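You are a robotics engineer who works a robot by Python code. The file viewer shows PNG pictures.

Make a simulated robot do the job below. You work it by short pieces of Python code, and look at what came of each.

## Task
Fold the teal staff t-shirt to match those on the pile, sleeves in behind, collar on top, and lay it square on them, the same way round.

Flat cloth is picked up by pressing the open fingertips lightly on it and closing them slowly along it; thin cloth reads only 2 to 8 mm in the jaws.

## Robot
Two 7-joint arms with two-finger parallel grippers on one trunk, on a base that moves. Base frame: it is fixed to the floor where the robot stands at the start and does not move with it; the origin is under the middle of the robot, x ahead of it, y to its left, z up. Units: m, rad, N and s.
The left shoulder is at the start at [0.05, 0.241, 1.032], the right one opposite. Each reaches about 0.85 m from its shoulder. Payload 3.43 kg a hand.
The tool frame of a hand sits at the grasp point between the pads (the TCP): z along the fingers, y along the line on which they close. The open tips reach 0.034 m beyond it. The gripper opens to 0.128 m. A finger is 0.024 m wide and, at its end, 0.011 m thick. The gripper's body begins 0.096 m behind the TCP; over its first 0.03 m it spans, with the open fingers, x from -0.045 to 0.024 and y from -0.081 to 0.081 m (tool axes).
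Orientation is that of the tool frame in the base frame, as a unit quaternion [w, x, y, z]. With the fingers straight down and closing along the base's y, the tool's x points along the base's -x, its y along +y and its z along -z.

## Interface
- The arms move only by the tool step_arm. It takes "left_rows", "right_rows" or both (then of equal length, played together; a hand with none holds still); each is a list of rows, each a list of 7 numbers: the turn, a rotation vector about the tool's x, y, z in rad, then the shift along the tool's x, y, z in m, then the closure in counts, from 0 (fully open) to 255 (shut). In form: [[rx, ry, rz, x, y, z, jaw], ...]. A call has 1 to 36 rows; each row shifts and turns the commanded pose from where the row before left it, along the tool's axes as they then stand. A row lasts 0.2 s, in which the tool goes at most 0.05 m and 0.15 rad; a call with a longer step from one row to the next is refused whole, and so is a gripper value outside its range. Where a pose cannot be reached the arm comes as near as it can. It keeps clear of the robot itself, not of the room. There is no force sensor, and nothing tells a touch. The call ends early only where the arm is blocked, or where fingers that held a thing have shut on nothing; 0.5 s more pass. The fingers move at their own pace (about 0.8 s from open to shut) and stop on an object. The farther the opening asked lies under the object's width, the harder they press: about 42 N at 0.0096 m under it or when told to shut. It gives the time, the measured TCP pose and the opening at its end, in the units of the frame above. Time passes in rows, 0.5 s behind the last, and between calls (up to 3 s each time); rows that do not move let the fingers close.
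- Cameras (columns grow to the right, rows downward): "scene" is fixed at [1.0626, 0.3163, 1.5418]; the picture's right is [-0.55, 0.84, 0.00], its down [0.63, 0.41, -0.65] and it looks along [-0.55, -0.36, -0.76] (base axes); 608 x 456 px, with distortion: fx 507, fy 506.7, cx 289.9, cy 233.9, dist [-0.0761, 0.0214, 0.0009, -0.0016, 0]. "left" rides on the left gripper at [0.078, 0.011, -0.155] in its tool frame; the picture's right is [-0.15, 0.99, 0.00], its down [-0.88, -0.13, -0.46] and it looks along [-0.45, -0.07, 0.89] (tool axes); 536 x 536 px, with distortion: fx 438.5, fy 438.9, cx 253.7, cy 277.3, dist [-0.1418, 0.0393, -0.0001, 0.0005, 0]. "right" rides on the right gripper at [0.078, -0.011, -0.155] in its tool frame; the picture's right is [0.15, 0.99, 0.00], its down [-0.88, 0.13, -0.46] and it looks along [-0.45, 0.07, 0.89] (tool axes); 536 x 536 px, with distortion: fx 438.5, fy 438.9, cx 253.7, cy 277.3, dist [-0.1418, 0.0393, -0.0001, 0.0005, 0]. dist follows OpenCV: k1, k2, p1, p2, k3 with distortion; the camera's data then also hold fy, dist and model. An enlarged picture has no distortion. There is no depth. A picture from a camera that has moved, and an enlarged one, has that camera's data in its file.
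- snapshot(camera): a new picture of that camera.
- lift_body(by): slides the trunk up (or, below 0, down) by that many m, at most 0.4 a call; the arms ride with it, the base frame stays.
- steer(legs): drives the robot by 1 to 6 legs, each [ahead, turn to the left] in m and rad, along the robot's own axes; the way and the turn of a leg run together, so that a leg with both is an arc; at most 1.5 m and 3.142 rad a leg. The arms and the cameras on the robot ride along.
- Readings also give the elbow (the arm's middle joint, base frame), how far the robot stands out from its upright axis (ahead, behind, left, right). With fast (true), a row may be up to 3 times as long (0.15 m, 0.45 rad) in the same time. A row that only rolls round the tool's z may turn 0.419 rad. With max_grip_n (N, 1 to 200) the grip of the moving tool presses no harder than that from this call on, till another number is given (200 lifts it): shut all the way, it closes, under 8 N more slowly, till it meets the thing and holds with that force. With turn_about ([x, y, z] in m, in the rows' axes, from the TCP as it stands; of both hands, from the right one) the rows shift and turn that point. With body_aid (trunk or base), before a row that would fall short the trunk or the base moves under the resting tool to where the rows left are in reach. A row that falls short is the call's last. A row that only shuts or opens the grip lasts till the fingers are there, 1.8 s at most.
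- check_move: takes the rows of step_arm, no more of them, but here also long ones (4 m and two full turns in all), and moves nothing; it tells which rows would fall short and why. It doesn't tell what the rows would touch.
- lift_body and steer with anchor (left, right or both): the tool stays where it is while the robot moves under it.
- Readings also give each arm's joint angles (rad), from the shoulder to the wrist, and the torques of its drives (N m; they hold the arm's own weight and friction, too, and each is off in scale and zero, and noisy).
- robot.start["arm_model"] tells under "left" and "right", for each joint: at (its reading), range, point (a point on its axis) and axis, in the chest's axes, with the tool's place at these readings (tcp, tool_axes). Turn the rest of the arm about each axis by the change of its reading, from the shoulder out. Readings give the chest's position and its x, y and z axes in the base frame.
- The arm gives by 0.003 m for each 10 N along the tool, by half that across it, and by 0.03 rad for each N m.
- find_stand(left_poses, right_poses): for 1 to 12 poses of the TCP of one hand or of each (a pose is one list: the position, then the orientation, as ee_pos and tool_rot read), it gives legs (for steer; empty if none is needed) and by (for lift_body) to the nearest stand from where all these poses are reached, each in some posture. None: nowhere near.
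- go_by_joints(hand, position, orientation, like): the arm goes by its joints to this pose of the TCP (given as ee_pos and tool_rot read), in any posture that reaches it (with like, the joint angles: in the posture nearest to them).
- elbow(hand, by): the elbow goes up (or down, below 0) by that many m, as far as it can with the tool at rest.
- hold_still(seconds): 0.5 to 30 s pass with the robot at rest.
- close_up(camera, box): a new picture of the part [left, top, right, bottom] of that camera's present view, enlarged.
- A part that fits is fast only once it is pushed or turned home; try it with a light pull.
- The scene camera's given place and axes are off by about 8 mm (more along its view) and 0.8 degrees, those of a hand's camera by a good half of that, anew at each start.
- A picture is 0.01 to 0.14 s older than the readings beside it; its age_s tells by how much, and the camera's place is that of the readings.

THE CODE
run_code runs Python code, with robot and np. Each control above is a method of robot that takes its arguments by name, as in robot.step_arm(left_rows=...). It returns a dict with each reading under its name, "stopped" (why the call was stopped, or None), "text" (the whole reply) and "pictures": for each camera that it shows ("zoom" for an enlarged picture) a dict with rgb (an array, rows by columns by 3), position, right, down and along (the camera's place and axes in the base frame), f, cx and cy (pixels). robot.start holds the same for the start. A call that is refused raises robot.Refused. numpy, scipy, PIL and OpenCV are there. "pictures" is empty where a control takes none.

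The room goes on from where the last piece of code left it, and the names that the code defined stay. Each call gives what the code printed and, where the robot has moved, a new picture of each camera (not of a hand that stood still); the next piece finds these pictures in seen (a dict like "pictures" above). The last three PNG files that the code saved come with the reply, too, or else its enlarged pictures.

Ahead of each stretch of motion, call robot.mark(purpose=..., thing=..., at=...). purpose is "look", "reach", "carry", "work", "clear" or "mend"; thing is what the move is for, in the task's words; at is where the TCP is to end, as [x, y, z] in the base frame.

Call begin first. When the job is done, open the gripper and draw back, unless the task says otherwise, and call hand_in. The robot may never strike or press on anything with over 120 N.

Request:
begin()

```text
The code runs in /workdir/runs/start0.
time: 0.0
left_ee_pos: [0.3992, 0.187, 1.0255]
left_tool_rot: [0.001, -0.001, 1.0, 0.0]
left_opening: 0.128
left_joint angles: [2.41, 0.695, -1.909, 1.752, 2.222, -1.691, 0.99]
left_joint torques: [11.42, -2.78, 4.51, -2.85, -0.04, -0.09, 0.08]
left_elbow: [0.222, 0.425, 1.213]
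right_ee_pos: [0.3986, -0.1879, 1.0584]
right_tool_rot: [0.0, 0.001, 1.0, 0.0]
right_opening: 0.128
right_joint angles: [2.536, 0.639, -2.011, 1.667, 2.321, -1.707, 0.908]
right_joint torques: [10.38, -1.76, 4.29, -4.21, -0.03, -0.02, -0.07]
right_elbow: [0.2051, -0.411, 1.24]
trunk travel left (down, up): [-0.203, 0.198]
robot x, y, heading: [-0.0005, 0.0004, 0.005]
stands out: [0.45, 0.28, 0.5, 0.48]
chest position: [-0.0, 0.0, 1.0316]
chest axes: [[1.0, 0.0, 0.0], [0.0, 1.0, 0.0], [0.0, 0.0, 1.0]]
at 0 s; pictures: scene, right, left
```

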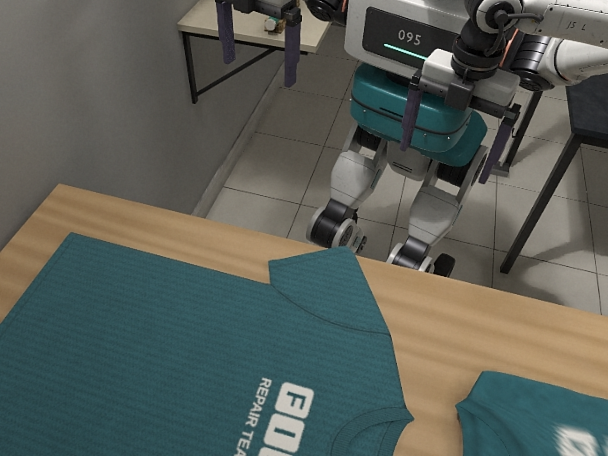

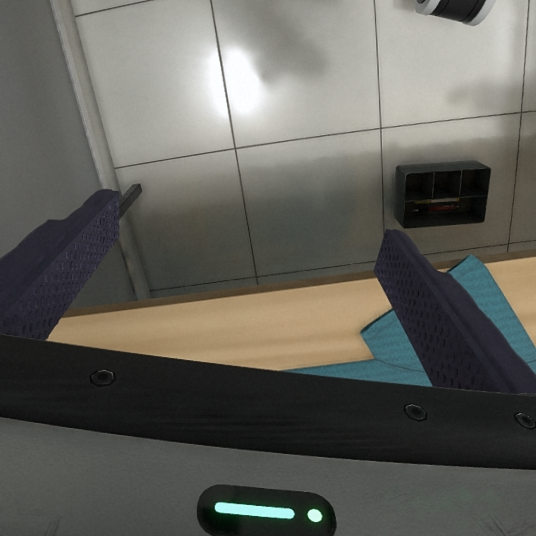

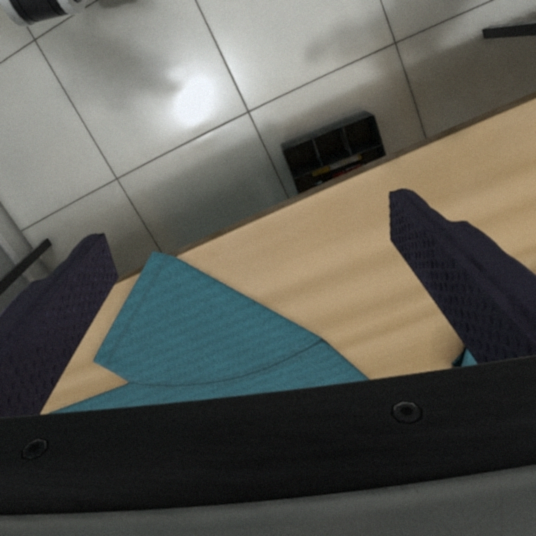

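```python
import json
print(robot.start.keys())
for k,v in robot.start.items():
    if k not in('pictures','text'): print(k,v)
for c,p in robot.start['pictures'].items():
    print(c,{k:(v if k!='rgb' else v.shape) for k,v in p.items()})
r=robot.close_up(camera='scene',box=[400,300,608,456])
print(r['text'])
r=robot.close_up(camera='scene',box=[200,230,500,456])
```

```text
dict_keys(['stopped', 'text', 'time', 'left_ee_pos', 'left_tool_rot', 'left_opening', 'left_joint angles', 'left_joint torques', 'left_elbow', 'right_ee_pos', 'right_tool_rot', 'right_opening', 'right_joint angles', 'right_joint torques', 'right_elbow', 'trunk travel left (down, up)', 'robot x, y, heading', 'stands out', 'chest position', 'chest axes', 'pictures', 'arm_model'])
stopped None
time 0.0
left_ee_pos [0.3992, 0.187, 1.0255]
left_tool_rot [0.001, -0.001, 1.0, 0.0]
left_opening 0.128
left_joint angles [2.41, 0.695, -1.909, 1.752, 2.222, -1.691, 0.99]
left_joint torques [11.42, -2.78, 4.51, -2.85, -0.04, -0.09, 0.08]
left_elbow [0.222, 0.425, 1.213]
right_ee_pos [0.3986, -0.1879, 1.0584]
right_tool_rot [0.0, 0.001, 1.0, 0.0]
right_opening 0.128
right_joint angles [2.536, 0.639, -2.011, 1.667, 2.321, -1.707, 0.908]
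right_joint torques [10.38, -1.76, 4.29, -4.21, -0.03, -0.02, -0.07]
right_elbow [0.2051, -0.411, 1.24]
trunk travel left (down, up) [-0.203, 0.198]
robot x, y, heading [-0.0005, 0.0004, 0.005]
stands out [0.45, 0.28, 0.5, 0.48]
chest position [-0.0, 0.0, 1.0316]
chest axes [[1.0, 0.0, 0.0], [0.0, 1.0, 0.0], [0.0, 0.0, 1.0]]
arm_model {'left': {'at': [2.41013, 0.69551, -1.90974, 1.75283, 2.22163, -1.69087, 0.9889], 'range': [[-1.15192, 2.96706], [-0.40143, 2.56563], [-2.56563, 2.56563], [0.03491, 2.51327], [-2.86234, 2.86234], [-2.00713, 2.00713], [-3.00197, 3.00197]], 'point': [[0.05, 0.1767, 0.0], [0.05, 0.2411, 0.0], [0.0977, 0.3007, 0.0531], [0.222, 0.4253, 0.1817], [0.287, 0.3558, 0.2053], [0.3987, 0.1868, 0.2299], [0.3988, 0.1869, 0.1749]], 'axis': [[0.0, -1.0, 0.0], [-0.7442, 0.0, 0.668], [-0.5128, -0.6407, -0.5714], [0.5596, 0.2553, -0.7885], [-0.5474, 0.8281, -0.1204], [-0.8341, -0.5517, -0.0021], [-0.0021, -0.0006, 1.0]], 'slides': [False, False, False, False, False, False, False], 'tcp': [0.3992, 0.187, -0.0061], 'tool_axes': [[-1.0, -0.0024, -0.0021], [-0.0024, 1.0, 0.0006], [0.0021, 0.0006, -1.0]]}, 'right': {'at': [2.53527, 0.63862, -2.01149, 1.66714, 2.32164, -1.70693, 0.90757], 'range': [[-1.15192, 2.96706], [-0.40143, 2.56563], [-2.56563, 2.56563], [0.03491, 2.51327], [-2.86234, 2.86234], [-2.00713, 2.00713], [-3.00197, 3.00197]], 'point': [[0.05, -0.1768, 0.0], [0.05, -0.2412, 0.0], [0.0925, -0.2966, 0.0614], [0.205, -0.4114, 0.2085], [0.274, -0.347, 0.2351], [0.3986, -0.1879, 0.2628], [0.3986, -0.1879, 0.2078]], 'axis': [[0.0, -1.0, 0.0], [0.8218, 0.0, -0.5698], [0.4575, -0.5961, 0.6598], [-0.5984, 0.3424, 0.7243], [0.6107, 0.7801, 0.1357], [0.7874, -0.6164, 0.0], [0.0, 0.0, -1.0]], 'slides': [False, False, False, False, False, False, False], 'tcp': [0.3986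, -0.1879, 0.0268], 'tool_axes': [[-1.0, 0.001, 0.0], [0.001, 1.0, 0.0], [0.0, 0.0, -1.0]]}}
scene {'position': array([1.0626, 0.3163, 1.5418]), 'right': array([-0.5479,  0.8365,  0.    ]), 'down': array([ 0.6335,  0.4149, -0.653 ]), 'along': array([-0.5463, -0.3578, -0.7573]), 'f': 507.0, 'cx': 289.9, 'cy': 233.9, 'fy': 506.7, 'dist': array([-0.0761,  0.0214,  0.0009, -0.0016,  0.    ]), 'model': 'radial', 'age_s': 0.114, 'rgb': (456, 608, 3)}
right {'position': array([ 0.3206, -0.1996,  1.2135]), 'right': array([-1.470e-01,  9.892e-01,  5.000e-04]), 'down': array([0.8806, 0.1306, 0.4555]), 'along': array([ 0.4504,  0.0673, -0.8903]), 'f': 438.5, 'cx': 253.7, 'cy': 277.3, 'fy': 438.9, 'dist': array([-1.418e-01,  3.930e-02, -1.000e-04,  5.000e-04,  0.000e+00]), 'model': 'radial', 'age_s': 0.118, 'rgb': (536, 536, 3)}
left {'position': array([0.3213, 0.1973, 1.1798]), 'right': array([0.1425, 0.9898, 0.0012]), 'down': array([ 0.8804, -0.1274,  0.4569]), 'along': array([ 0.4524, -0.0641, -0.8895]), 'f': 438.5, 'cx': 253.7, 'cy': 277.3, 'fy': 438.9, 'dist': array([-1.418e-01,  3.930e-02, -1.000e-04,  5.000e-04,  0.000e+00]), 'model': 'radial', 'age_s': 0.135, 'rgb': (536, 536, 3)}
2.74 times; it has an f, cx and cy of its own
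at 0 s; pictures: 002_zoom.png, 003_zoom.png
```

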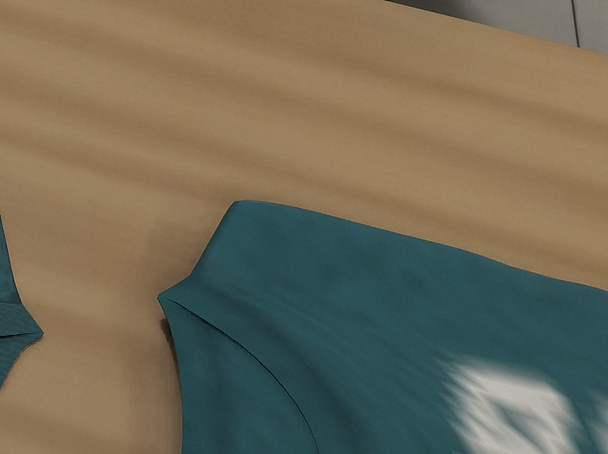

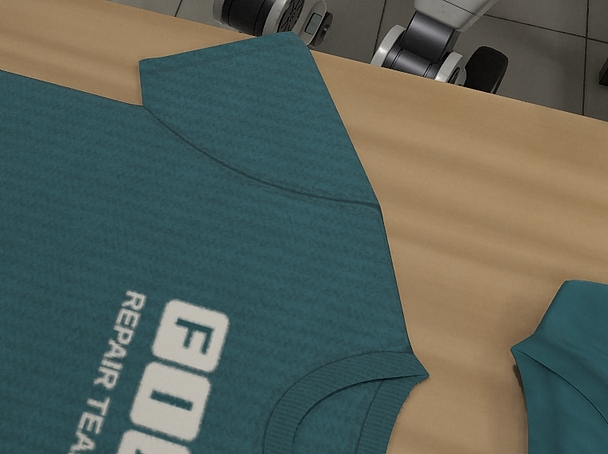

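```python
import cv2
from PIL import Image
from scipy.spatial.transform import Rotation as Rot
def Kd(p):
    K=np.array([[p['f'],0,p['cx']],[0,p.get('fy',p['f']),p['cy']],[0,0,1.]])
    d=np.array(p['dist'],float) if p.get('dist') is not None else np.zeros(5)
    return K,d
def Rc(p):
    R=np.array([p['right'],p['down'],p['along']],float).T
    U,_,V=np.linalg.svd(R); return U@V
def ray(p,u,v):
    K,d=Kd(p)
    x=cv2.undistortPointsIter(np.array([[[u,v]]],float),K,d,None,None,(3,50,1e-9))[0,0]
    w=Rc(p)@np.array([x[0],x[1],1.]); return np.array(p['position'],float),w/np.linalg.norm(w)
def onz(p,u,v,z):
    o,w=ray(p,u,v); return o+w*(z-o[2])/w[2]
def proj(p,P):
    P=np.atleast_2d(P); K,d=Kd(p)
    c=(P-np.array(p['position']))@Rc(p)
    x=c[:,0]/c[:,2];y=c[:,1]/c[:,2];r2=x*x+y*y
    k=1+d[0]*r2+d[1]*r2*r2+d[4]*r2**3
    xd=x*k+2*d[2]*x*y+d[3]*(r2+2*x*x); yd=y*k+d[2]*(r2+2*y*y)+2*d[3]*x*y
    uv=np.c_[K[0,0]*xd+K[0,2],K[1,1]*yd+K[1,2]]
    uv[(c[:,2]<=0)|(r2>1.5)]=-1e4
    return uv
def tri(obs):
    A=np.zeros((3,3));b=np.zeros(3);rs=[]
    for p,u,v in obs:
        o,w=ray(p,u,v);M=np.eye(3)-np.outer(w,w);A+=M;b+=M@o;rs.append((o,M))
    X=np.linalg.solve(A,b);return X,[round(float(np.linalg.norm(M@(X-o))),4) for o,M in rs]
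def topdown(p,z,xr=(0.3,1.3),yr=(-0.7,0.8),s=700,grid=0.1):
    # picture: up=+x, left=+y
    xs=xr[1]-np.arange(int((xr[1]-xr[0])*s))/s; ys=yr[1]-np.arange(int((yr[1]-yr[0])*s))/s
    X,Y=np.meshgrid(xs,ys,indexing='ij')
    uv=proj(p,np.c_[X.ravel(),Y.ravel(),np.full(X.size,z)]).reshape(X.shape+(2,)).astype(np.float32)
    im=cv2.remap(np.ascontiguousarray(p['rgb']),uv[...,0],uv[...,1],cv2.INTER_CUBIC)
    if grid:
        ov=im.copy()
        for x in np.arange(np.ceil(xr[0]/grid)*grid,xr[1],grid):
            r=int(round((xr[1]-x)*s));cv2.line(ov,(0,r),(im.shape[1],r),(255,255,0),1);cv2.putText(im,'%.2f'%x,(2,r-2),0,0.4,(255,0,0),1);cv2.putText(ov,'%.2f'%x,(2,r-2),0,0.4,(255,0,0),1)
        for y in np.arange(np.ceil(yr[0]/grid)*grid,yr[1],grid):
            c=int(round((yr[1]-y)*s));cv2.line(ov,(c,0),(c,im.shape[0]),(255,255,0),1);cv2.putText(im,'%.2f'%y,(c+2,12),0,0.4,(255,0,0),1);cv2.putText(ov,'%.2f'%y,(c+2,12),0,0.4,(255,0,0),1)
        im=cv2.addWeighted(im,0.7,ov,0.3,0)
    return im
def save(im,n): Image.fromarray(im).save(n)
S=robot.start['pictures']
for o in [[(S['scene'],345,246.5),(S['left'],156,251),(S['right'],471,255)],
          [(S['scene'],269,261),(S['left'],94,359),(S['right'],360,331)],
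          [(S['scene'],390,335),(S['left'],323,339)]]:
    X,e=tri(o);print(X,e, tri(o[1:])[0] if len(o)>2 else '')
```

```text
[0.48023582 0.06995319 0.77858364] [0.0065, 0.0056, 0.0032] [0.48120413 0.07418106 0.77395491]
[ 0.59562964 -0.03168574  0.78495328] [0.0051, 0.0059, 0.0052] [ 0.59766737 -0.02921605  0.78064207]
[0.61076613 0.22870329 0.78286083] [0.0049, 0.0049]
at 0 s; pictures: none, as the robot has not moved
```

```python
save(topdown(S['scene'],0.777,xr=(0.35,1.35),yr=(-0.8,0.8)),'td0.png')
for n,uv in dict(tabcorner=(58,184),tabedge=(608,315),tabside=(0,254),hem=(70,233),hem2=(0,323),armpit=(271,285),sl1=(269,261),sl2=(345,246.5),sh=(390,335),neck=(414,419)).items():
    print(n,onz(S['scene'],*uv,0.777).round(3))
```

```text
tabcorner [ 0.67  -0.554  0.777]
tabedge [0.358 0.54  0.777]
tabside [ 0.867 -0.493  0.777]
hem [ 0.752 -0.418  0.777]
hem2 [ 0.965 -0.359  0.777]
armpit [ 0.633 -0.006  0.777]
sl1 [ 0.59  -0.041  0.777]
sl2 [0.479 0.063 0.777]
sh [0.608 0.223 0.777]
neck [0.72  0.319 0.777]
at 0 s; pictures: td0.png
```

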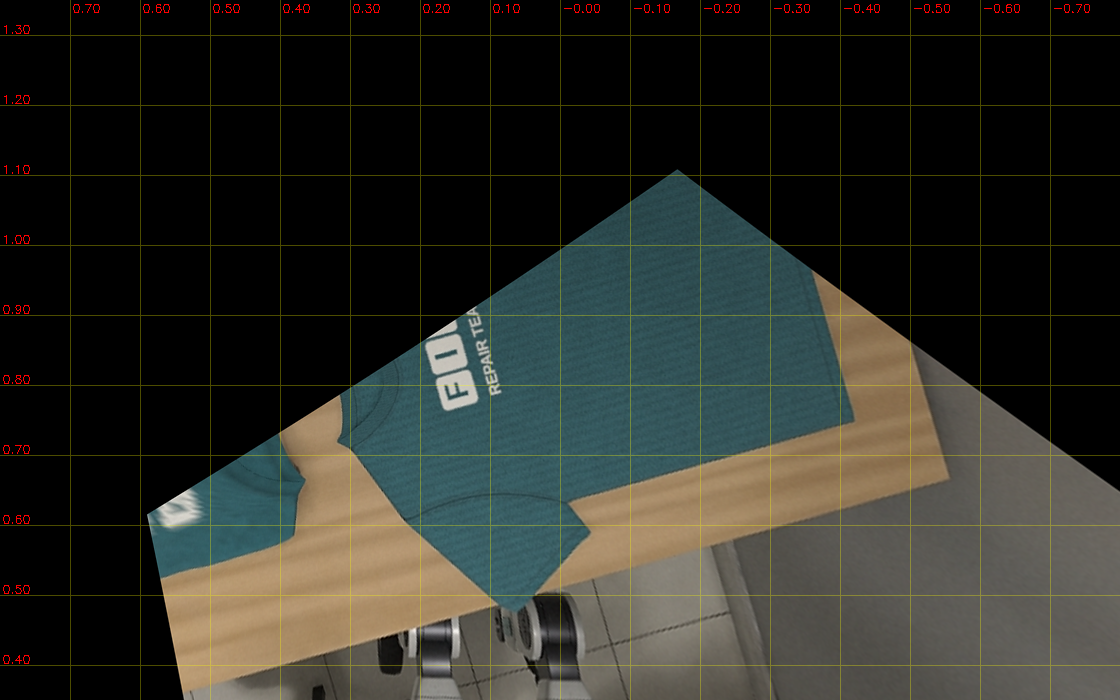

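```python
TH=np.arctan2(0.670-0.358,0.54+0.554);print(np.degrees(TH))
eu=np.array([np.cos(TH),np.sin(TH),0]);ev=np.array([-np.sin(TH),np.cos(TH),0]);ez=np.array([0,0,1.])
RT=np.array([eu,ev,ez]).T
def T(P): return np.asarray(P)@RT
def B(P): return np.asarray(P)@RT.T
print('caddy',[ (T(tri([(S['right'],*a),(S['left'],*b)])[0]).round(3),tri([(S['right'],*a),(S['left'],*b)])[1]) for a,b in [((397,165),(281,143)),((490,165),(374,112))]])
for n,uv in dict(wall1=(205,215),wall2=(280,90),darkleg=(505,272),wheel=(445,275)).items(): print(n,T(onz(S['scene'],*uv,0)).round(3))
for uv in [(75,20),(112,160),(150,295)]: print('wall',T(onz(S['right'],*uv,0)).round(3))
print('leg r',T(onz(S['right'],135,188,0)).round(3),T(onz(S['left'],47,243,0)).round(3),'leg l',T(onz(S['left'],485,33,0)).round(3))
print('wheel',onz(S['right'],470,24,0.08).round(3),onz(S['left'],30,24,0.08).round(3))
r=robot.close_up(camera='scene',box=[280,0,608,290])
r=robot.close_up(camera='left',box=[60,220,400,420])
```

```text
15.91772346670018
caddy [(array([ 0.577,  0.085, -0.005]), [0.0056, 0.0056]), (array([0.586, 0.327, 0.062]), [0.0052, 0.0052])]
wall1 [-0.155 -0.75   0.   ]
wall2 [-1.119 -0.737  0.   ]
darkleg [-0.222  0.461  0.   ]
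wheel [-0.139  0.239  0.   ]
wall [ 0.087 -0.713  0.   ]
wall [ 0.453 -0.705  0.   ]
wall [ 0.889 -0.697  0.   ]
leg r [ 0.541 -0.659  0.   ] [ 0.558 -0.664  0.   ] leg l [0.526 0.665 0.   ]
wheel [0.148 0.296 0.08 ] [ 0.154 -0.301  0.08 ]
at 0 s; pictures: 004_zoom.png, 005_zoom.png
```

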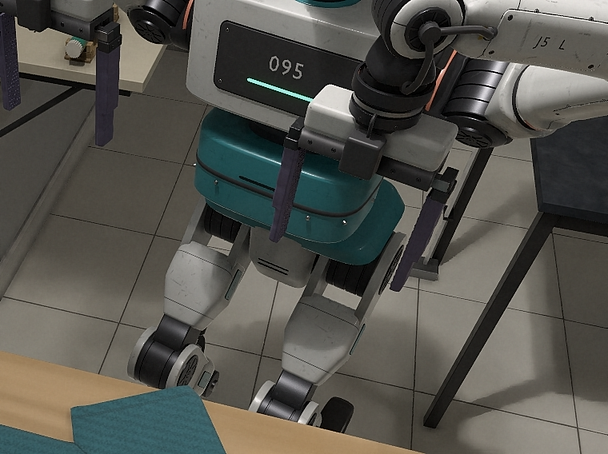

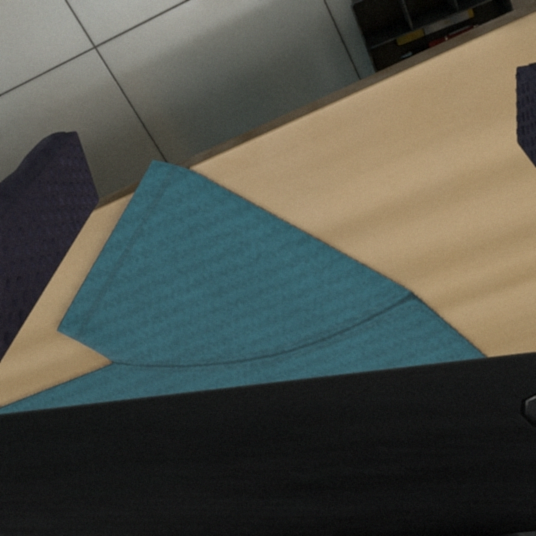

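```python
def ony(p,u,v,y):
    o,w=ray(p,u,v); return o+w*(y-o[1])/w[1]
for n,uv in dict(disp=(409,40),chestlow=(402,72),slot=(418,98),pelvismid=(405,116),pelvislow=(402,141),vent=(401,167)).items(): print(n,ony(S['scene'],*uv,0).round(3))
print('knee',tri([(S['scene'],326,232),(S['left'],30,5)]))
print('knee',tri([(S['scene'],408,258),(S['right'],455,8)]))
import inspect
print([m for m in dir(robot) if not m.startswith('_')])
```

```text
disp [0.147 0.    1.043]
chestlow [0.155 0.    0.975]
slot [0.004 0.    0.826]
pelvismid [0.077 0.    0.817]
pelvislow [0.061 0.    0.73 ]
vent [0.022 0.    0.613]
knee (array([ 0.17695211, -0.13948472,  0.40662667]), [0.0047, 0.0047])
knee (array([0.17915999, 0.1125896 , 0.44846973]), [0.0108, 0.0108])
['Refused', 'start']
at 0 s; pictures: none, as the robot has not moved
```

```python
from scipy.spatial.transform import Slerp
ST=dict(robot.start); JAW={'left':0,'right':0}; LOG=[]
def q2R(q): return Rot.from_quat([q[1],q[2],q[3],q[0]]).as_matrix()
def R2q(R): q=Rot.from_matrix(R).as_quat(); return [float(q[3]),float(q[0]),float(q[1]),float(q[2])]
def pose(h): return np.array(ST[h+'_ee_pos'],float),q2R(ST[h+'_tool_rot'])
R0=np.diag([-1.,1,-1])
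def rz(d): return Rot.from_euler('z',d,degrees=True).as_matrix()
def ry(d): return Rot.from_euler('y',d,degrees=True).as_matrix()
def rx(d): return Rot.from_euler('x',d,degrees=True).as_matrix()
def ori(yaw=0,fwd=0,side=0):
    # table frame: yaw about vertical, then fingers tipped toward +u by fwd and toward +v by side
    return RT@rx(side)@ry(-fwd)@rz(yaw)@R0
def upd(r,show=True):
    for k,v in r.items():
        if k not in('pictures',): ST[k]=v
    LOG.append(r)
    if show:
        print('t',r.get('time'),'stopped',r['stopped'])
        for h in('left','right'):
            print(h,'tcpT',T(ST[h+'_ee_pos']).round(4),'open',ST[h+'_opening'],'elbowT',T(ST[h+'_elbow']).round(3),'q',ST[h+'_joint angles'])
        x,y,a=ST['robot x, y, heading'];print('baseT',T([x,y,0])[:2].round(3),round(np.degrees(a-TH),1),'chest z',ST['chest position'][2],'out',ST['stands out'])
    return r
def rows_from(p,R,seq):
    rows=[]
    for (p1,R1,j) in seq:
        rows.append([*map(float,Rot.from_matrix(R.T@R1).as_rotvec()),*map(float,R.T@(p1-p)),int(round(j))]);p,R=p1,R1
    return rows
def ease(n):
    t=np.arange(1,n+1)/n; return 0.5*t+0.5*(3*t**2-2*t**3)
def line(p,R,j,p1,R1,j1,n,e=True):
    rv=Rot.from_matrix(R.T@R1).as_rotvec()
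    ss=ease(n) if e else np.arange(1,n+1)/n
    return [(p+(p1-p)*s,R@Rot.from_rotvec(rv*s).as_matrix(),j+(j1-j)*s) for s in ss]
def nrows(p,R,p1,R1,v=0.045,w=0.14):
    return max(1,int(np.ceil(1.25*max(np.linalg.norm(p1-p)/v,np.linalg.norm(Rot.from_matrix(R.T@R1).as_rotvec())/w))))
def play(seqs,check=False,show=True,**kw):
    a={h+'_rows':rows_from(*pose(h),s) for h,s in seqs.items()}
    if check: return robot.check_move(**a)['text']
    r=robot.step_arm(**a,**kw)
    for h,s in seqs.items(): JAW[h]=s[-1][2]
    return upd(r,show)
def goto(tg,v=0.045,check=False,n=None,**kw):
    n=n or max(nrows(*pose(h),t[0],t[1],v) for h,t in tg.items())
    return play({h:line(*pose(h),JAW[h],t[0],t[1],t[2] if len(t)>2 else JAW[h],n) for h,t in tg.items()},check,**kw)
tg={'left':(np.array([0.42,0.26,1.27]),ori(0,18)),'right':(np.array([0.45,-0.17,1.27]),rz(8-15.9)@ori(0,18))}
tg['left']=(tg['left'][0],rz(8)@tg['left'][1])
print(goto(tg,check=True))
```

```text
every row is in reach
at 0 s; pictures: scene
```

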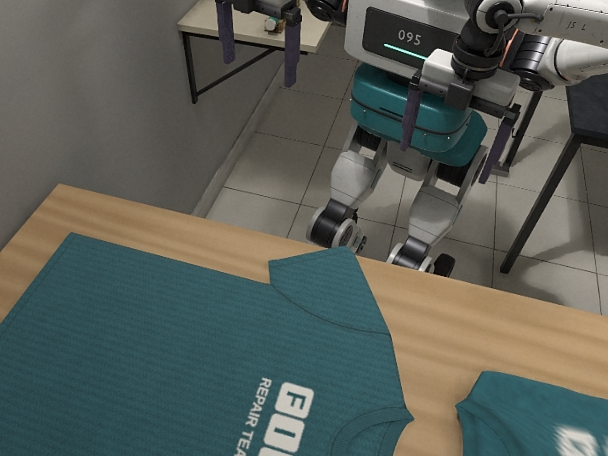

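```python
CAM={}
for h in('left','right'):
    p,R=np.array(robot.start[h+'_ee_pos']),q2R(robot.start[h+'_tool_rot']);c=S[h]
    CAM[h]=(R.T@(c['position']-p),R.T@Rc(c))
def fakecam(h,p,R):
    c=dict(S[h]);c['position']=p+R@CAM[h][0];M=R@CAM[h][1];c['right'],c['down'],c['along']=M.T;return c
shirt=np.array([[.608,-.61],[1.11,-.61],[1.11,-.18],[1.24,-.07],[1.08,.05],[.94,.11],[.78,.11],[.64,.05],[.48,-.07],[.608,-.18]])
pile=np.array([[.68,.2],[1.0,.2],[1.0,.58],[.68,.58]])
def preview(tg):
    ims=[]
    for h in tg:
        c=fakecam(h,*tg[h][:2]);im=S[h]['rgb'].copy()
        for poly in(shirt,pile):
            uv=proj(c,B(np.c_[poly,np.full(len(poly),0.78)]));cv2.polylines(im,[uv.astype(np.int32)],True,(255,0,0),2)
        ims.append(im)
    save(np.hstack(ims),'pv.png')
tg={'left':(np.array([0.42,0.34,1.27]),rz(14)@ori(0,20)),'right':(np.array([0.47,-0.17,1.29]),rz(-4)@ori(0,22))}
preview(tg);print(goto(tg,check=True))
```

```text
every row is in reach
at 0 s; pictures: scene, pv.png
```

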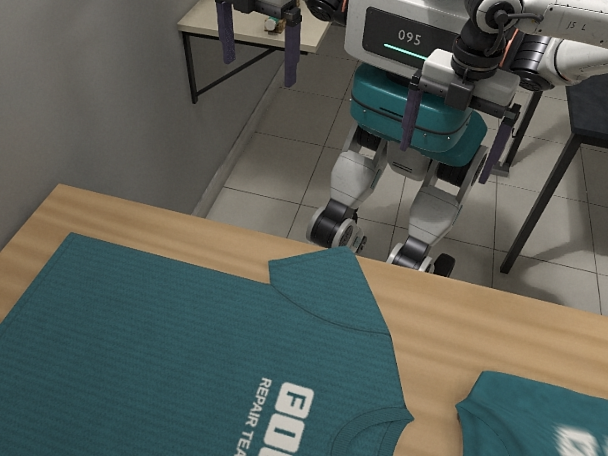

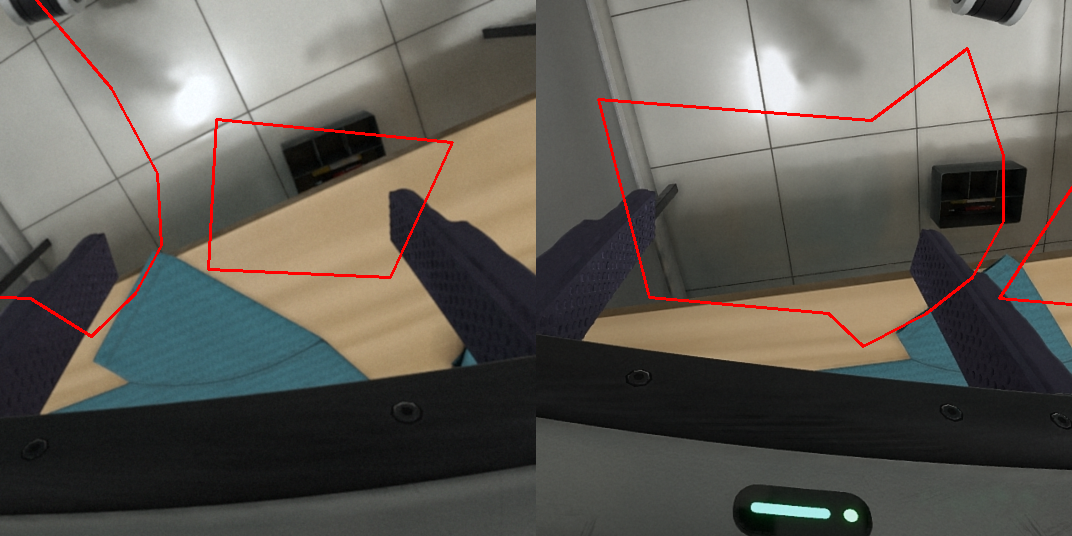

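```python
tg={'left':(np.array([0.42,0.35,1.27]),rz(18)@ori(0,22)),'right':(np.array([0.47,-0.17,1.29]),rz(-5)@ori(0,22))}
robot.mark(purpose='look',thing='teal staff t-shirt and the pile',at=[0.42,0.35,1.27])
r=goto(tg)
```

```text
t 2.5 stopped None
left tcpT [0.4995 0.2216 1.2704] open 0.128 elbowT [0.238 0.336 1.292] q [2.862, 0.545, -2.197, 1.051, 2.059, -2.011, 0.852]
right tcpT [ 0.4048 -0.292   1.2894] open 0.128 elbowT [ 0.111 -0.345  1.297] q [2.642, 0.255, -1.88, 0.745, 2.183, -1.946, 0.346]
baseT [-0.     0.001] -15.6 chest z 1.0321 out [0.51, 0.28, 0.46, 0.37]
at 2 s; pictures: scene, right, left
```

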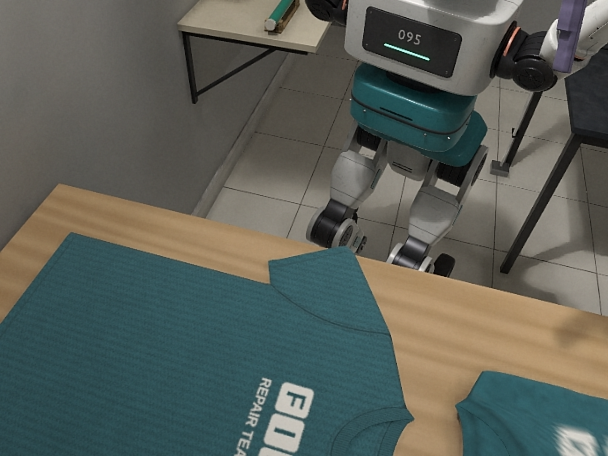

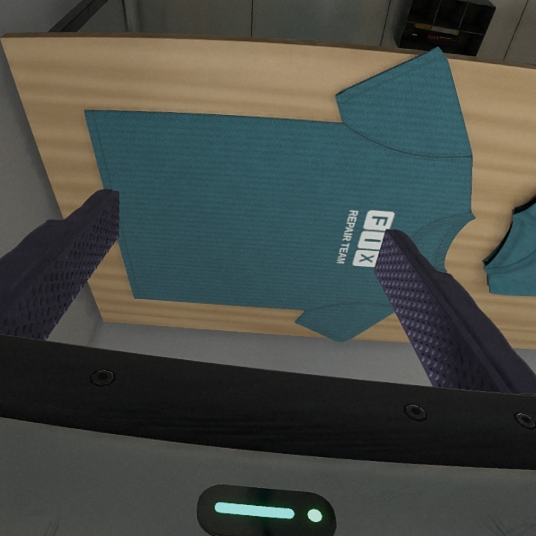

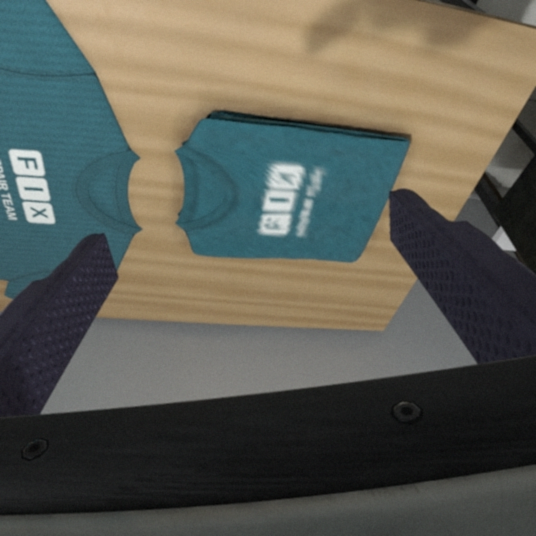

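```python
L1=dict(seen)
def tdT(p,z,ur=(0.42,1.3),vr=(-0.75,0.75),s=800,grid=0.1):
    c=dict(p);c['position']=T(p['position'])
    for k in('right','down','along'): c[k]=T(p[k])
    return topdown(c,z,ur,vr,s,grid)
save(np.vstack([tdT(L1['right'],0.777),tdT(L1['left'],0.777)]),'td1.png')
ZP=robot.close_up(camera='left',box=[160,60,430,330])['pictures']['zoom']
ZP2=robot.close_up(camera='right',box=[420,180,536,310])['pictures']['zoom']
save(ZP['rgb'],'zp.png');save(ZP2['rgb'],'zp2.png')
```

```text
at 2 s; pictures: td1.png, zp.png, zp2.png
```

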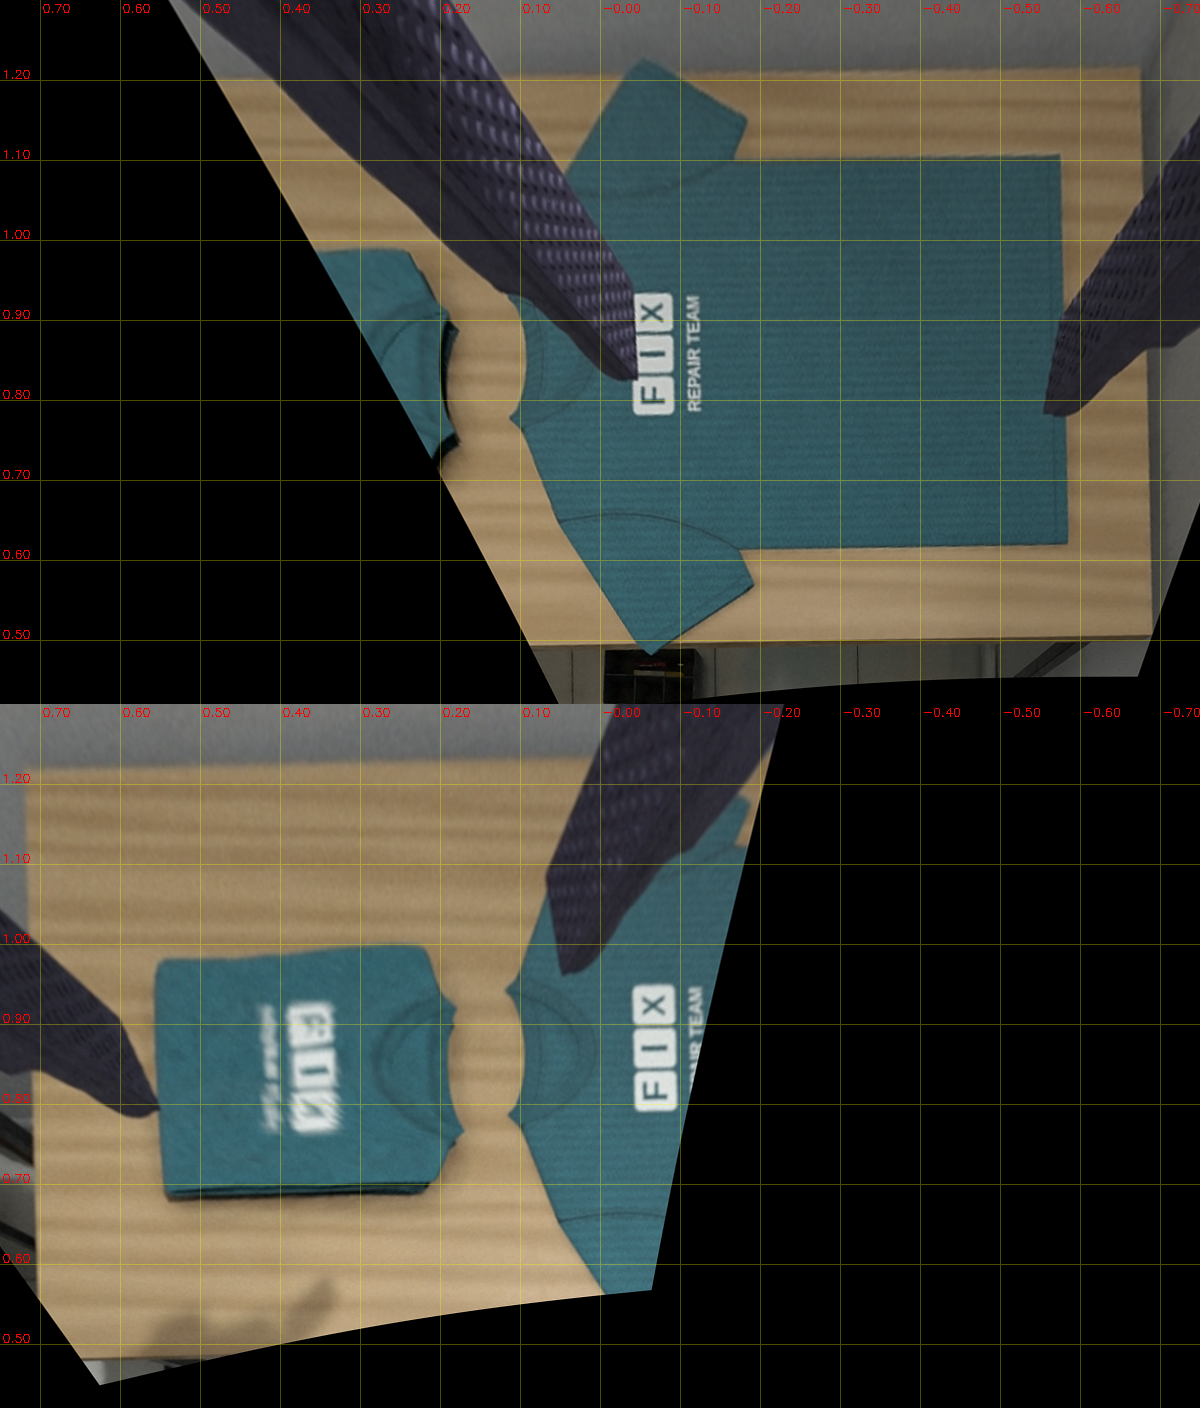

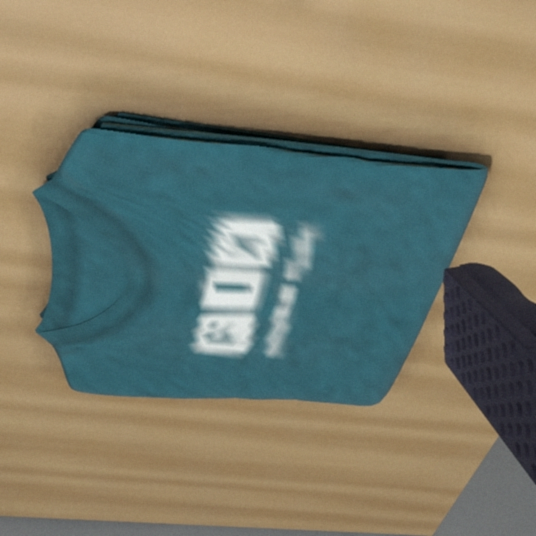

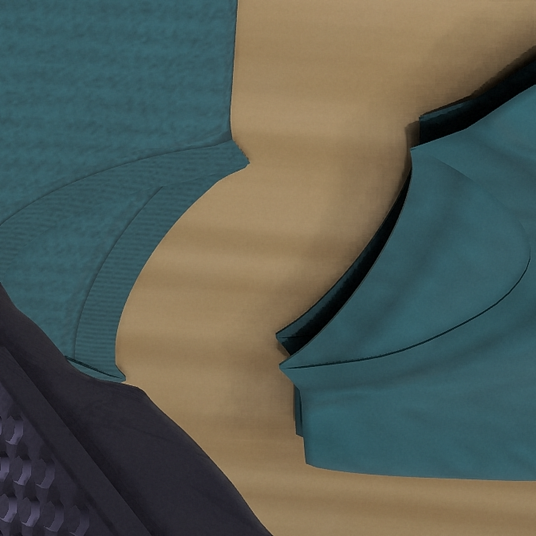

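```python
PT=dict(hemN=(.62,-.585),armN=(.614,-.175),slLo=(.568,-.19),slTip=(.482,-.063),shN=(.648,.052),neckN=(.778,.113),neckF=(.932,.115),tabNR=(.506,-.688),F=(.785,-.045),armF=(1.1,-.168),slLoF=(1.152,-.182),hemF=(1.106,-.574))
views={'sc':L1['scene'],'l0':S['left'],'r0':S['right'],'l1':L1['left'],'r1':L1['right']}
def crops(vs,pts,half=20,k=6,z=0.78):
    out=[];org={}
    for vn,c in vs.items():
        for n,P in pts.items():
            uv=proj(c,B([P[0],P[1],P[2] if len(P)>2 else z]))[0];H,W=c['rgb'].shape[:2]
            if not(3<uv[0]<W-3 and 3<uv[1]<H-3): continue
            x0,y0=int(round(uv[0]))-half,int(round(uv[1]))-half
            pad=cv2.copyMakeBorder(np.ascontiguousarray(c['rgb']),half+1,half+1,half+1,half+1,cv2.BORDER_CONSTANT)
            im=cv2.resize(pad[y0+half+1:y0+3*half+1,x0+half+1:x0+3*half+1],None,fx=k,fy=k,interpolation=cv2.INTER_CUBIC)
            for t in range(0,2*half):
                if (x0+t)%5==0:
                    cv2.line(im,(t*k+k//2,0),(t*k+k//2,6),(255,255,0),1)
                    if (x0+t)%10==0: cv2.putText(im,str(x0+t),(t*k-8,18),0,0.35,(255,255,0),1)
                if (y0+t)%5==0:
                    cv2.line(im,(0,t*k+k//2),(6,t*k+k//2),(255,255,0),1)
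                    if (y0+t)%10==0: cv2.putText(im,str(y0+t),(8,t*k+6),0,0.35,(255,255,0),1)
            cv2.putText(im,f'{vn} {n} o={x0},{y0}',(4,2*half*k-6),0,0.45,(255,60,60),1)
            out.append(im)
    return out
def sheet(ims,w=5):
    ims=ims+[np.zeros_like(ims[0])]*(-len(ims)%w)
    return np.vstack([np.hstack(ims[i:i+w]) for i in range(0,len(ims),w)])
ims=crops(views,PT);print(len(ims))
save(sheet(ims[:20]),'c1.png');save(sheet(ims[20:]),'c2.png')
```

```text
37
at 2 s; pictures: c1.png, c2.png
```

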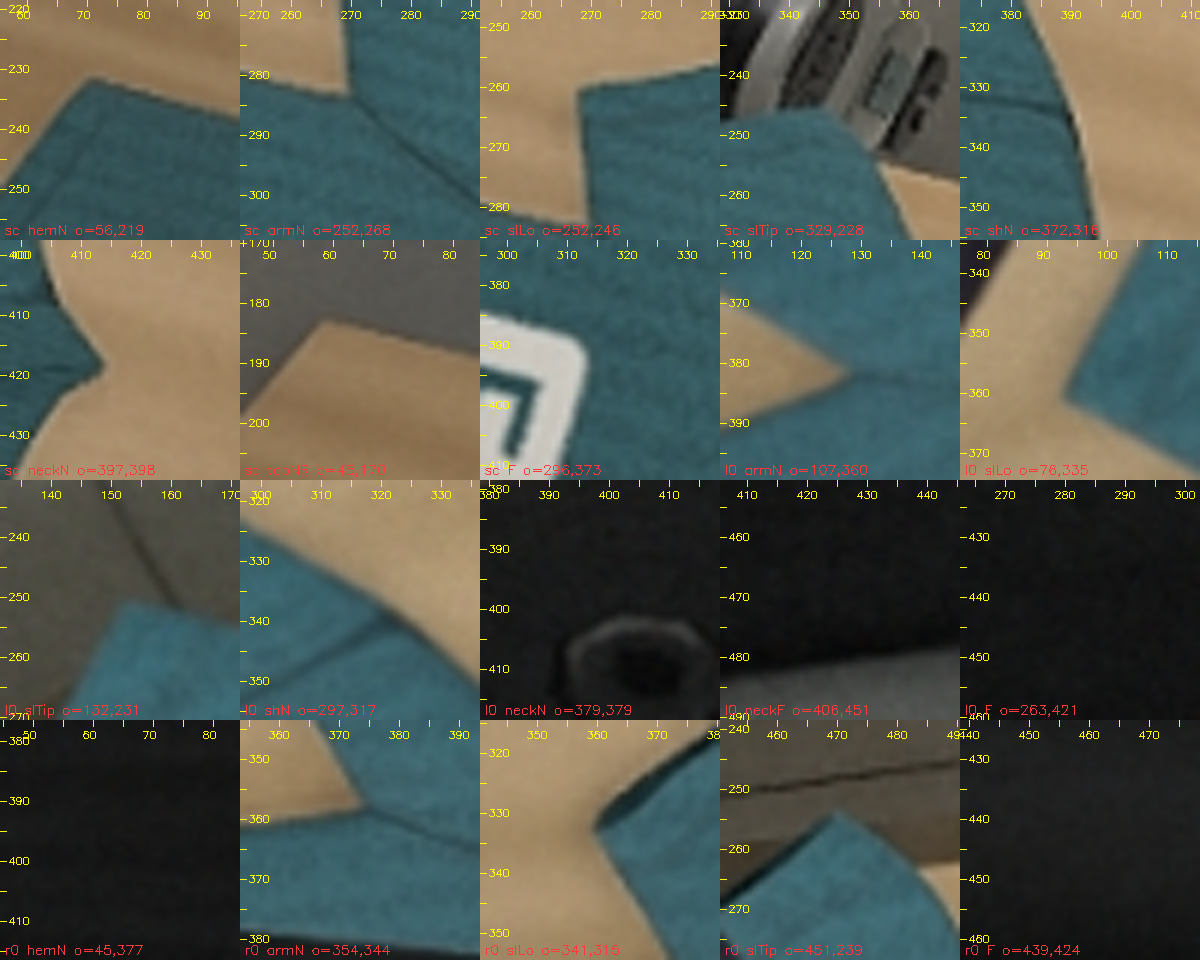

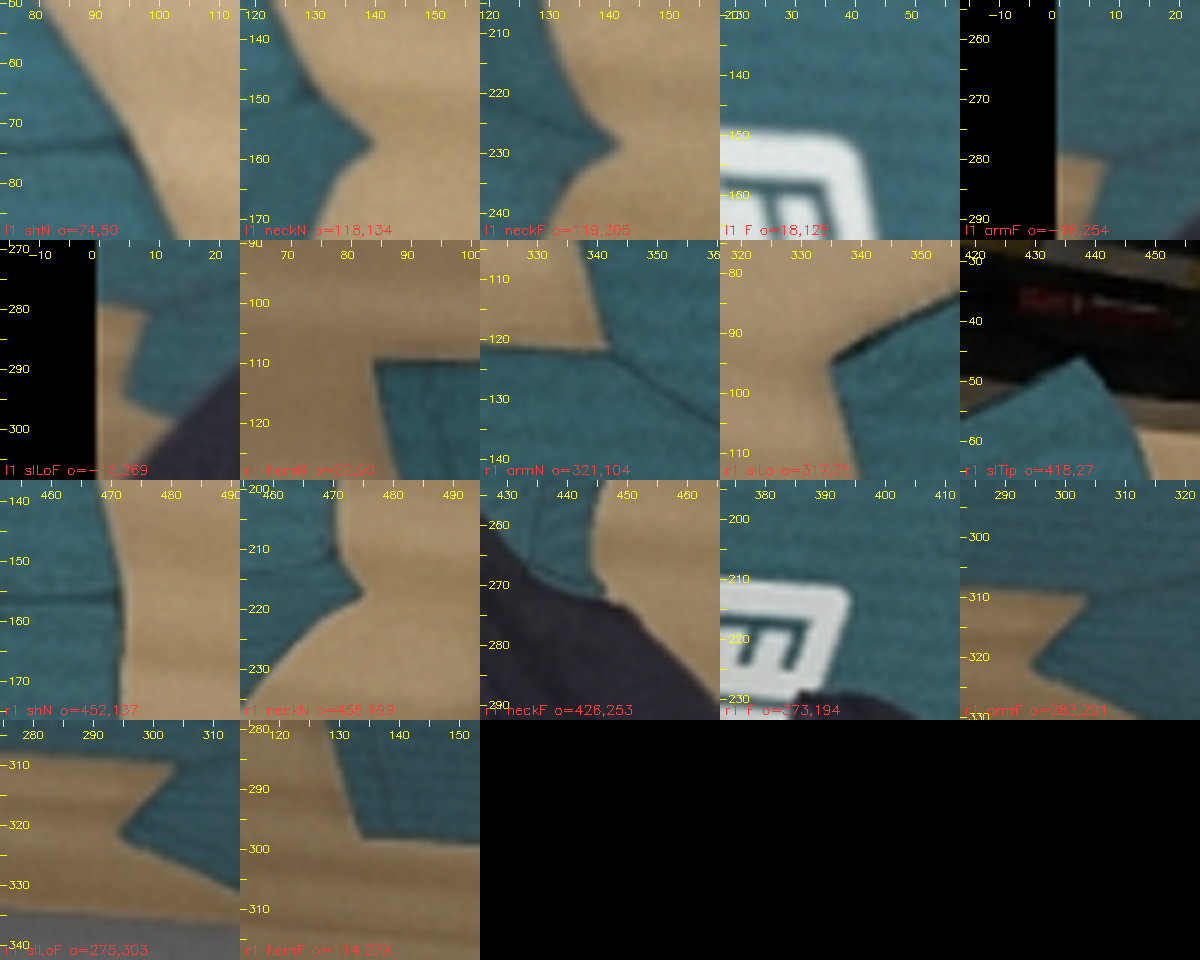

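```python
OBS={'sc':dict(hemN=(70.6,231.4),armN=(270.1,283.6),slLo=(267.8,260.6),shN=(390.3,335.6),neckN=(414.3,418.9),F=(312.8,390.1)),
'l0':dict(armN=(128.8,382.2),slLo=(92.4,361.2),shN=(322.4,339.4)),
'r0':dict(armN=(374.4,357.9),slLo=(359.6,332.9)),
'l1':dict(shN=(94.9,73.2),neckN=(140.2,157.4),neckF=(142.1,228.4),F=(40.1,149.4),armF=(8.6,280.6),slLoF=(3.9,295.2)),
'r1':dict(hemN=(83.6,109.8),armN=(342.2,122.2),slLo=(334.9,95.2),shN=(471.9,156.2),neckN=(475.8,217.8),neckF=(446.9,272.2),F=(393.9,211.9),armF=(304.1,309.9),slLoF=(294.1,321.9),hemF=(133.9,298.4))}
tips={}
for h in('left','right'):
    p,R=np.array(robot.start[h+'_ee_pos']),q2R(robot.start[h+'_tool_rot'])
    for s in(-1,1): tips[f'{h}{s}']=p+R@np.array([0,s*0.0695,0.034])
ims=crops({'s0':S['scene']},{k:T(v) for k,v in tips.items()})
print({k:proj(S['scene'],v).round(1) for k,v in tips.items()})
save(sheet(ims,4),'c1.png')
z=robot.close_up(camera='right',box=[340,200,460,320])['pictures']['zoom'];save(z['rgb'],'c2.png')
```

```text
{'left-1': array([[406.5, 149.2]]), 'left1': array([[485.6, 180.4]]), 'right-1': array([[229.1,  66.2]]), 'right1': array([[289.9,  88.5]])}
at 2 s; pictures: c1.png, c2.png
```

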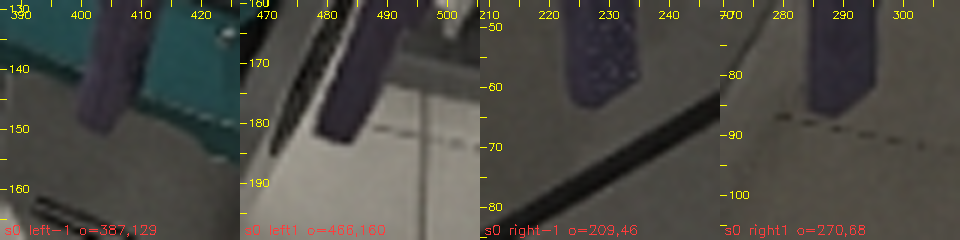

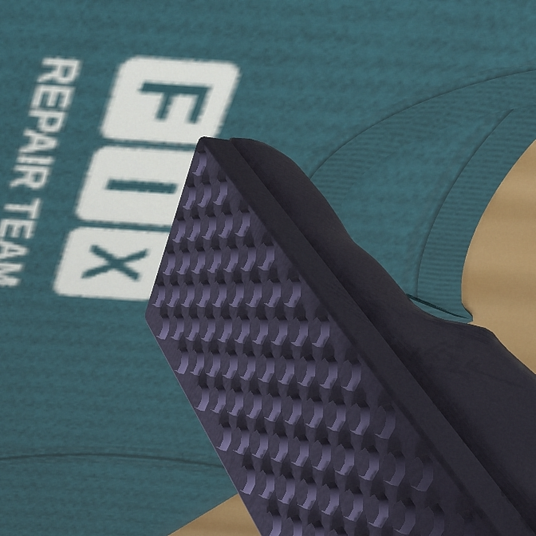

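```python
from scipy.optimize import least_squares
def adj(c,x):
    c=dict(c);R=Rc(c);c['position']=np.array(c['position'])+R@x[3:6];M=R@Rot.from_rotvec(x[:3]).as_matrix();c['right'],c['down'],c['along']=M.T;return c
cn={'sc':'scene','l0':'left','l1':'left','r0':'right','r1':'right'}
names=sorted({n for v in OBS.values() for n in v})
TIPS={('left',-1):(402.4,150.2),('left',1):(481.4,182.9),('right',-1):(226.1,63.2),('right',1):(287.1,86.8)}
for h in('left','right'):
    p,R=np.array(robot.start[h+'_ee_pos']),q2R(robot.start[h+'_tool_rot'])
    pts={f'{s},{w}':T(p+R@np.array([w*0.011,s*0.064,0.034])) for s in(-1,1) for w in(-1,1)}
    print(h,{k:proj(S[h],B(v)).round(1) for k,v in pts.items()})
    ims=crops({h:L1[h]},{k:T(pose(h)[0]+pose(h)[1]@np.array([w*0.011,s*0.064,0.034])) for k,(s,w) in zip(pts,[(-1,-1),(-1,1),(1,-1),(1,1)])})
    save(sheet(ims,4),h+'_t.png')
```

```text
left {'-1,-1': array([[129.3, 281.1]]), '-1,1': array([[116.8, 239.9]]), '1,-1': array([[392.5, 246.3]]), '1,1': array([[392.1, 201.8]])}
right {'-1,-1': array([[116.9, 246.3]]), '-1,1': array([[117.6, 202. ]]), '1,-1': array([[378.9, 281.9]]), '1,1': array([[391.5, 240.9]])}
at 2 s; pictures: left_t.png, right_t.png
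```

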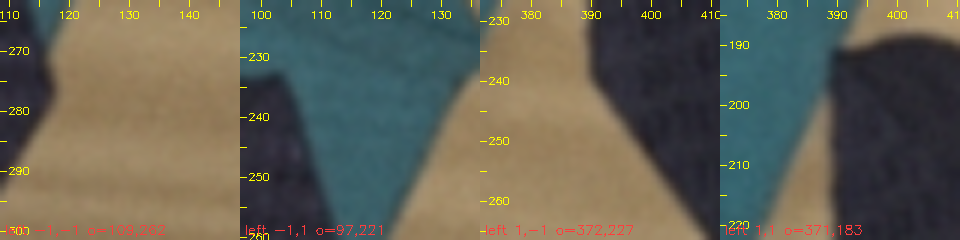

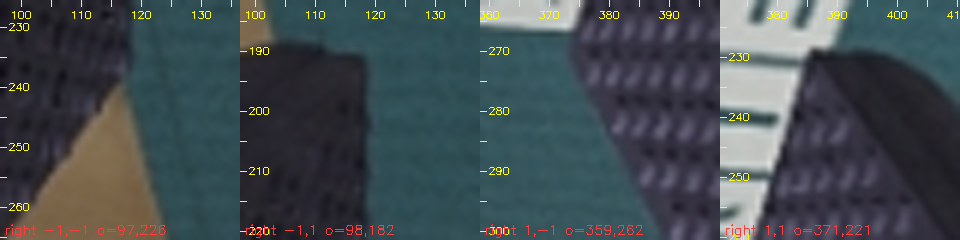

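```python
PAD={'left':{(-1,-1):(117.9,277.4),(-1,1):(104.4,232.9),(1,-1):(390.1,239.9),(1,1):(388.9,190.9)},
     'right':{(-1,-1):(117.8,237.6),(-1,1):(118.6,190.9),(1,-1):(373.6,270.9),(1,1):(385.4,228.6)}}
def unpack(x):
    return {'scene':x[0:6],'left':x[6:12],'right':x[12:18]},x[18],x[19:22],x[22:].reshape(-1,2)
def res(x,verbose=False):
    cal,z,(w,yy,zz),P=unpack(x);r=[]
    for vn,o in OBS.items():
        c=adj(views[vn],cal[cn[vn]])
        for n,uv in o.items():
            e=proj(c,B([*P[names.index(n)],z]))[0]-uv;r+=list(e/0.8)
            if verbose: print(vn,n,e.round(1))
    c=adj(S['scene'],cal['scene'])
    for (h,s),uv in TIPS.items():
        p,R=np.array(robot.start[h+'_ee_pos']),q2R(robot.start[h+'_tool_rot'])
        e=proj(c,p+R@np.array([-0.011,s*0.0685,0.034]))[0]-uv;r+=list(e/1.3)
        if verbose: print('tip',e.round(1))
    for h in PAD:
        p,R=np.array(robot.start[h+'_ee_pos']),q2R(robot.start[h+'_tool_rot']);c=adj(S[h],cal[h])
        for (s,k),uv in PAD[h].items():
            e=proj(c,p+R@np.array([k*w,s*yy,zz]))[0]-uv;r+=list(e/1.0)
            if verbose: print('pad',e.round(1))
    r+=list(cal['scene']/np.array([.012]*3+[.007,.007,.012]))
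    for h in PAD: r+=list(cal[h]/np.array([.007]*3+[.004,.004,.006]))
    r+=[(w-0.012)/0.002,(yy-0.064)/0.0007,(zz-0.034)/0.001]
    return np.array(r)
x0=np.r_[np.zeros(18),0.78,0.012,0.064,0.034,np.array([PT[n] for n in names]).ravel()]
sol=least_squares(res,x0);CAL,ZC,padp,P=unpack(sol.x);res(sol.x,True)
cov=np.linalg.inv(sol.jac.T@sol.jac)
print({k:v.round(4) for k,v in CAL.items()},ZC,np.sqrt(cov[18,18]),padp)
for n,p in zip(names,P): print(n,p.round(4))
def C(p,name): return adj(p,CAL[name])
save(np.vstack([tdT(C(L1['right'],'right'),ZC),tdT(C(L1['left'],'left'),ZC)]),'td1.png')
```

```text
sc hemN [ 0.2 -0.3]
sc armN [-0.  -0.5]
sc slLo [-0.2  1.4]
sc shN [-0.  -0.6]
sc neckN [-0. -0.]
sc F [0.5 0.1]
l0 armN [-0.6 -0.1]
l0 slLo [ 0.7 -1.1]
l0 shN [0.3 0.3]
r0 armN [0.7 1.1]
r0 slLo [-0.7 -0.1]
l1 shN [-0.1  0. ]
l1 neckN [ 0.1 -0.1]
l1 neckF [0.1 0.5]
l1 F [-0.8  0.7]
l1 armF [-0.5 -0.2]
l1 slLoF [ 0.4 -0.3]
r1 hemN [-0.1  0.3]
r1 armN [ 0.1 -0.2]
r1 slLo [-0.5 -0.3]
r1 shN [ 0.  -0.1]
r1 neckN [-0.2  0.1]
r1 neckF [-0.1 -0.7]
r1 F [ 0.4 -0.6]
r1 armF [0.6 0.6]
r1 slLoF [-0.4  0.1]
r1 hemF [ 0. -0.]
tip [0.7 0.3]
tip [-0.4  0.4]
tip [-0.1 -0.4]
tip [-1.3 -0.5]
pad [0.4 0.2]
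pad [-0.3 -0.3]
pad [0.  0.2]
pad [0.1 0.2]
pad [ 0.2 -1.2]
pad [ 0.3 -0.2]
pad [-0.6  0.7]
pad [0.3 0.6]
{'scene': array([-0.0051,  0.0022, -0.0197,  0.0037,  0.003 ,  0.0025]), 'left': array([ 0.0045, -0.0064,  0.0039,  0.0048,  0.0036,  0.006 ]), 'right': array([-0.0061,  0.0001, -0.0011,  0.0012,  0.0045, -0.0072])} 0.783906271057143 0.0017012092891214112 [0.01165614 0.06444767 0.03396467]
F [ 0.7857 -0.039 ]
armF [ 1.1119 -0.1612]
armN [ 0.6156 -0.1705]
hemF [ 1.118  -0.5749]
hemN [ 0.6251 -0.5843]
neckF [0.9358 0.1219]
neckN [0.7822 0.1197]
shN [0.6516 0.0569]
slLo [ 0.572  -0.1908]
slLoF [ 1.1625 -0.1816]
at 2 s; pictures: td1.png
```

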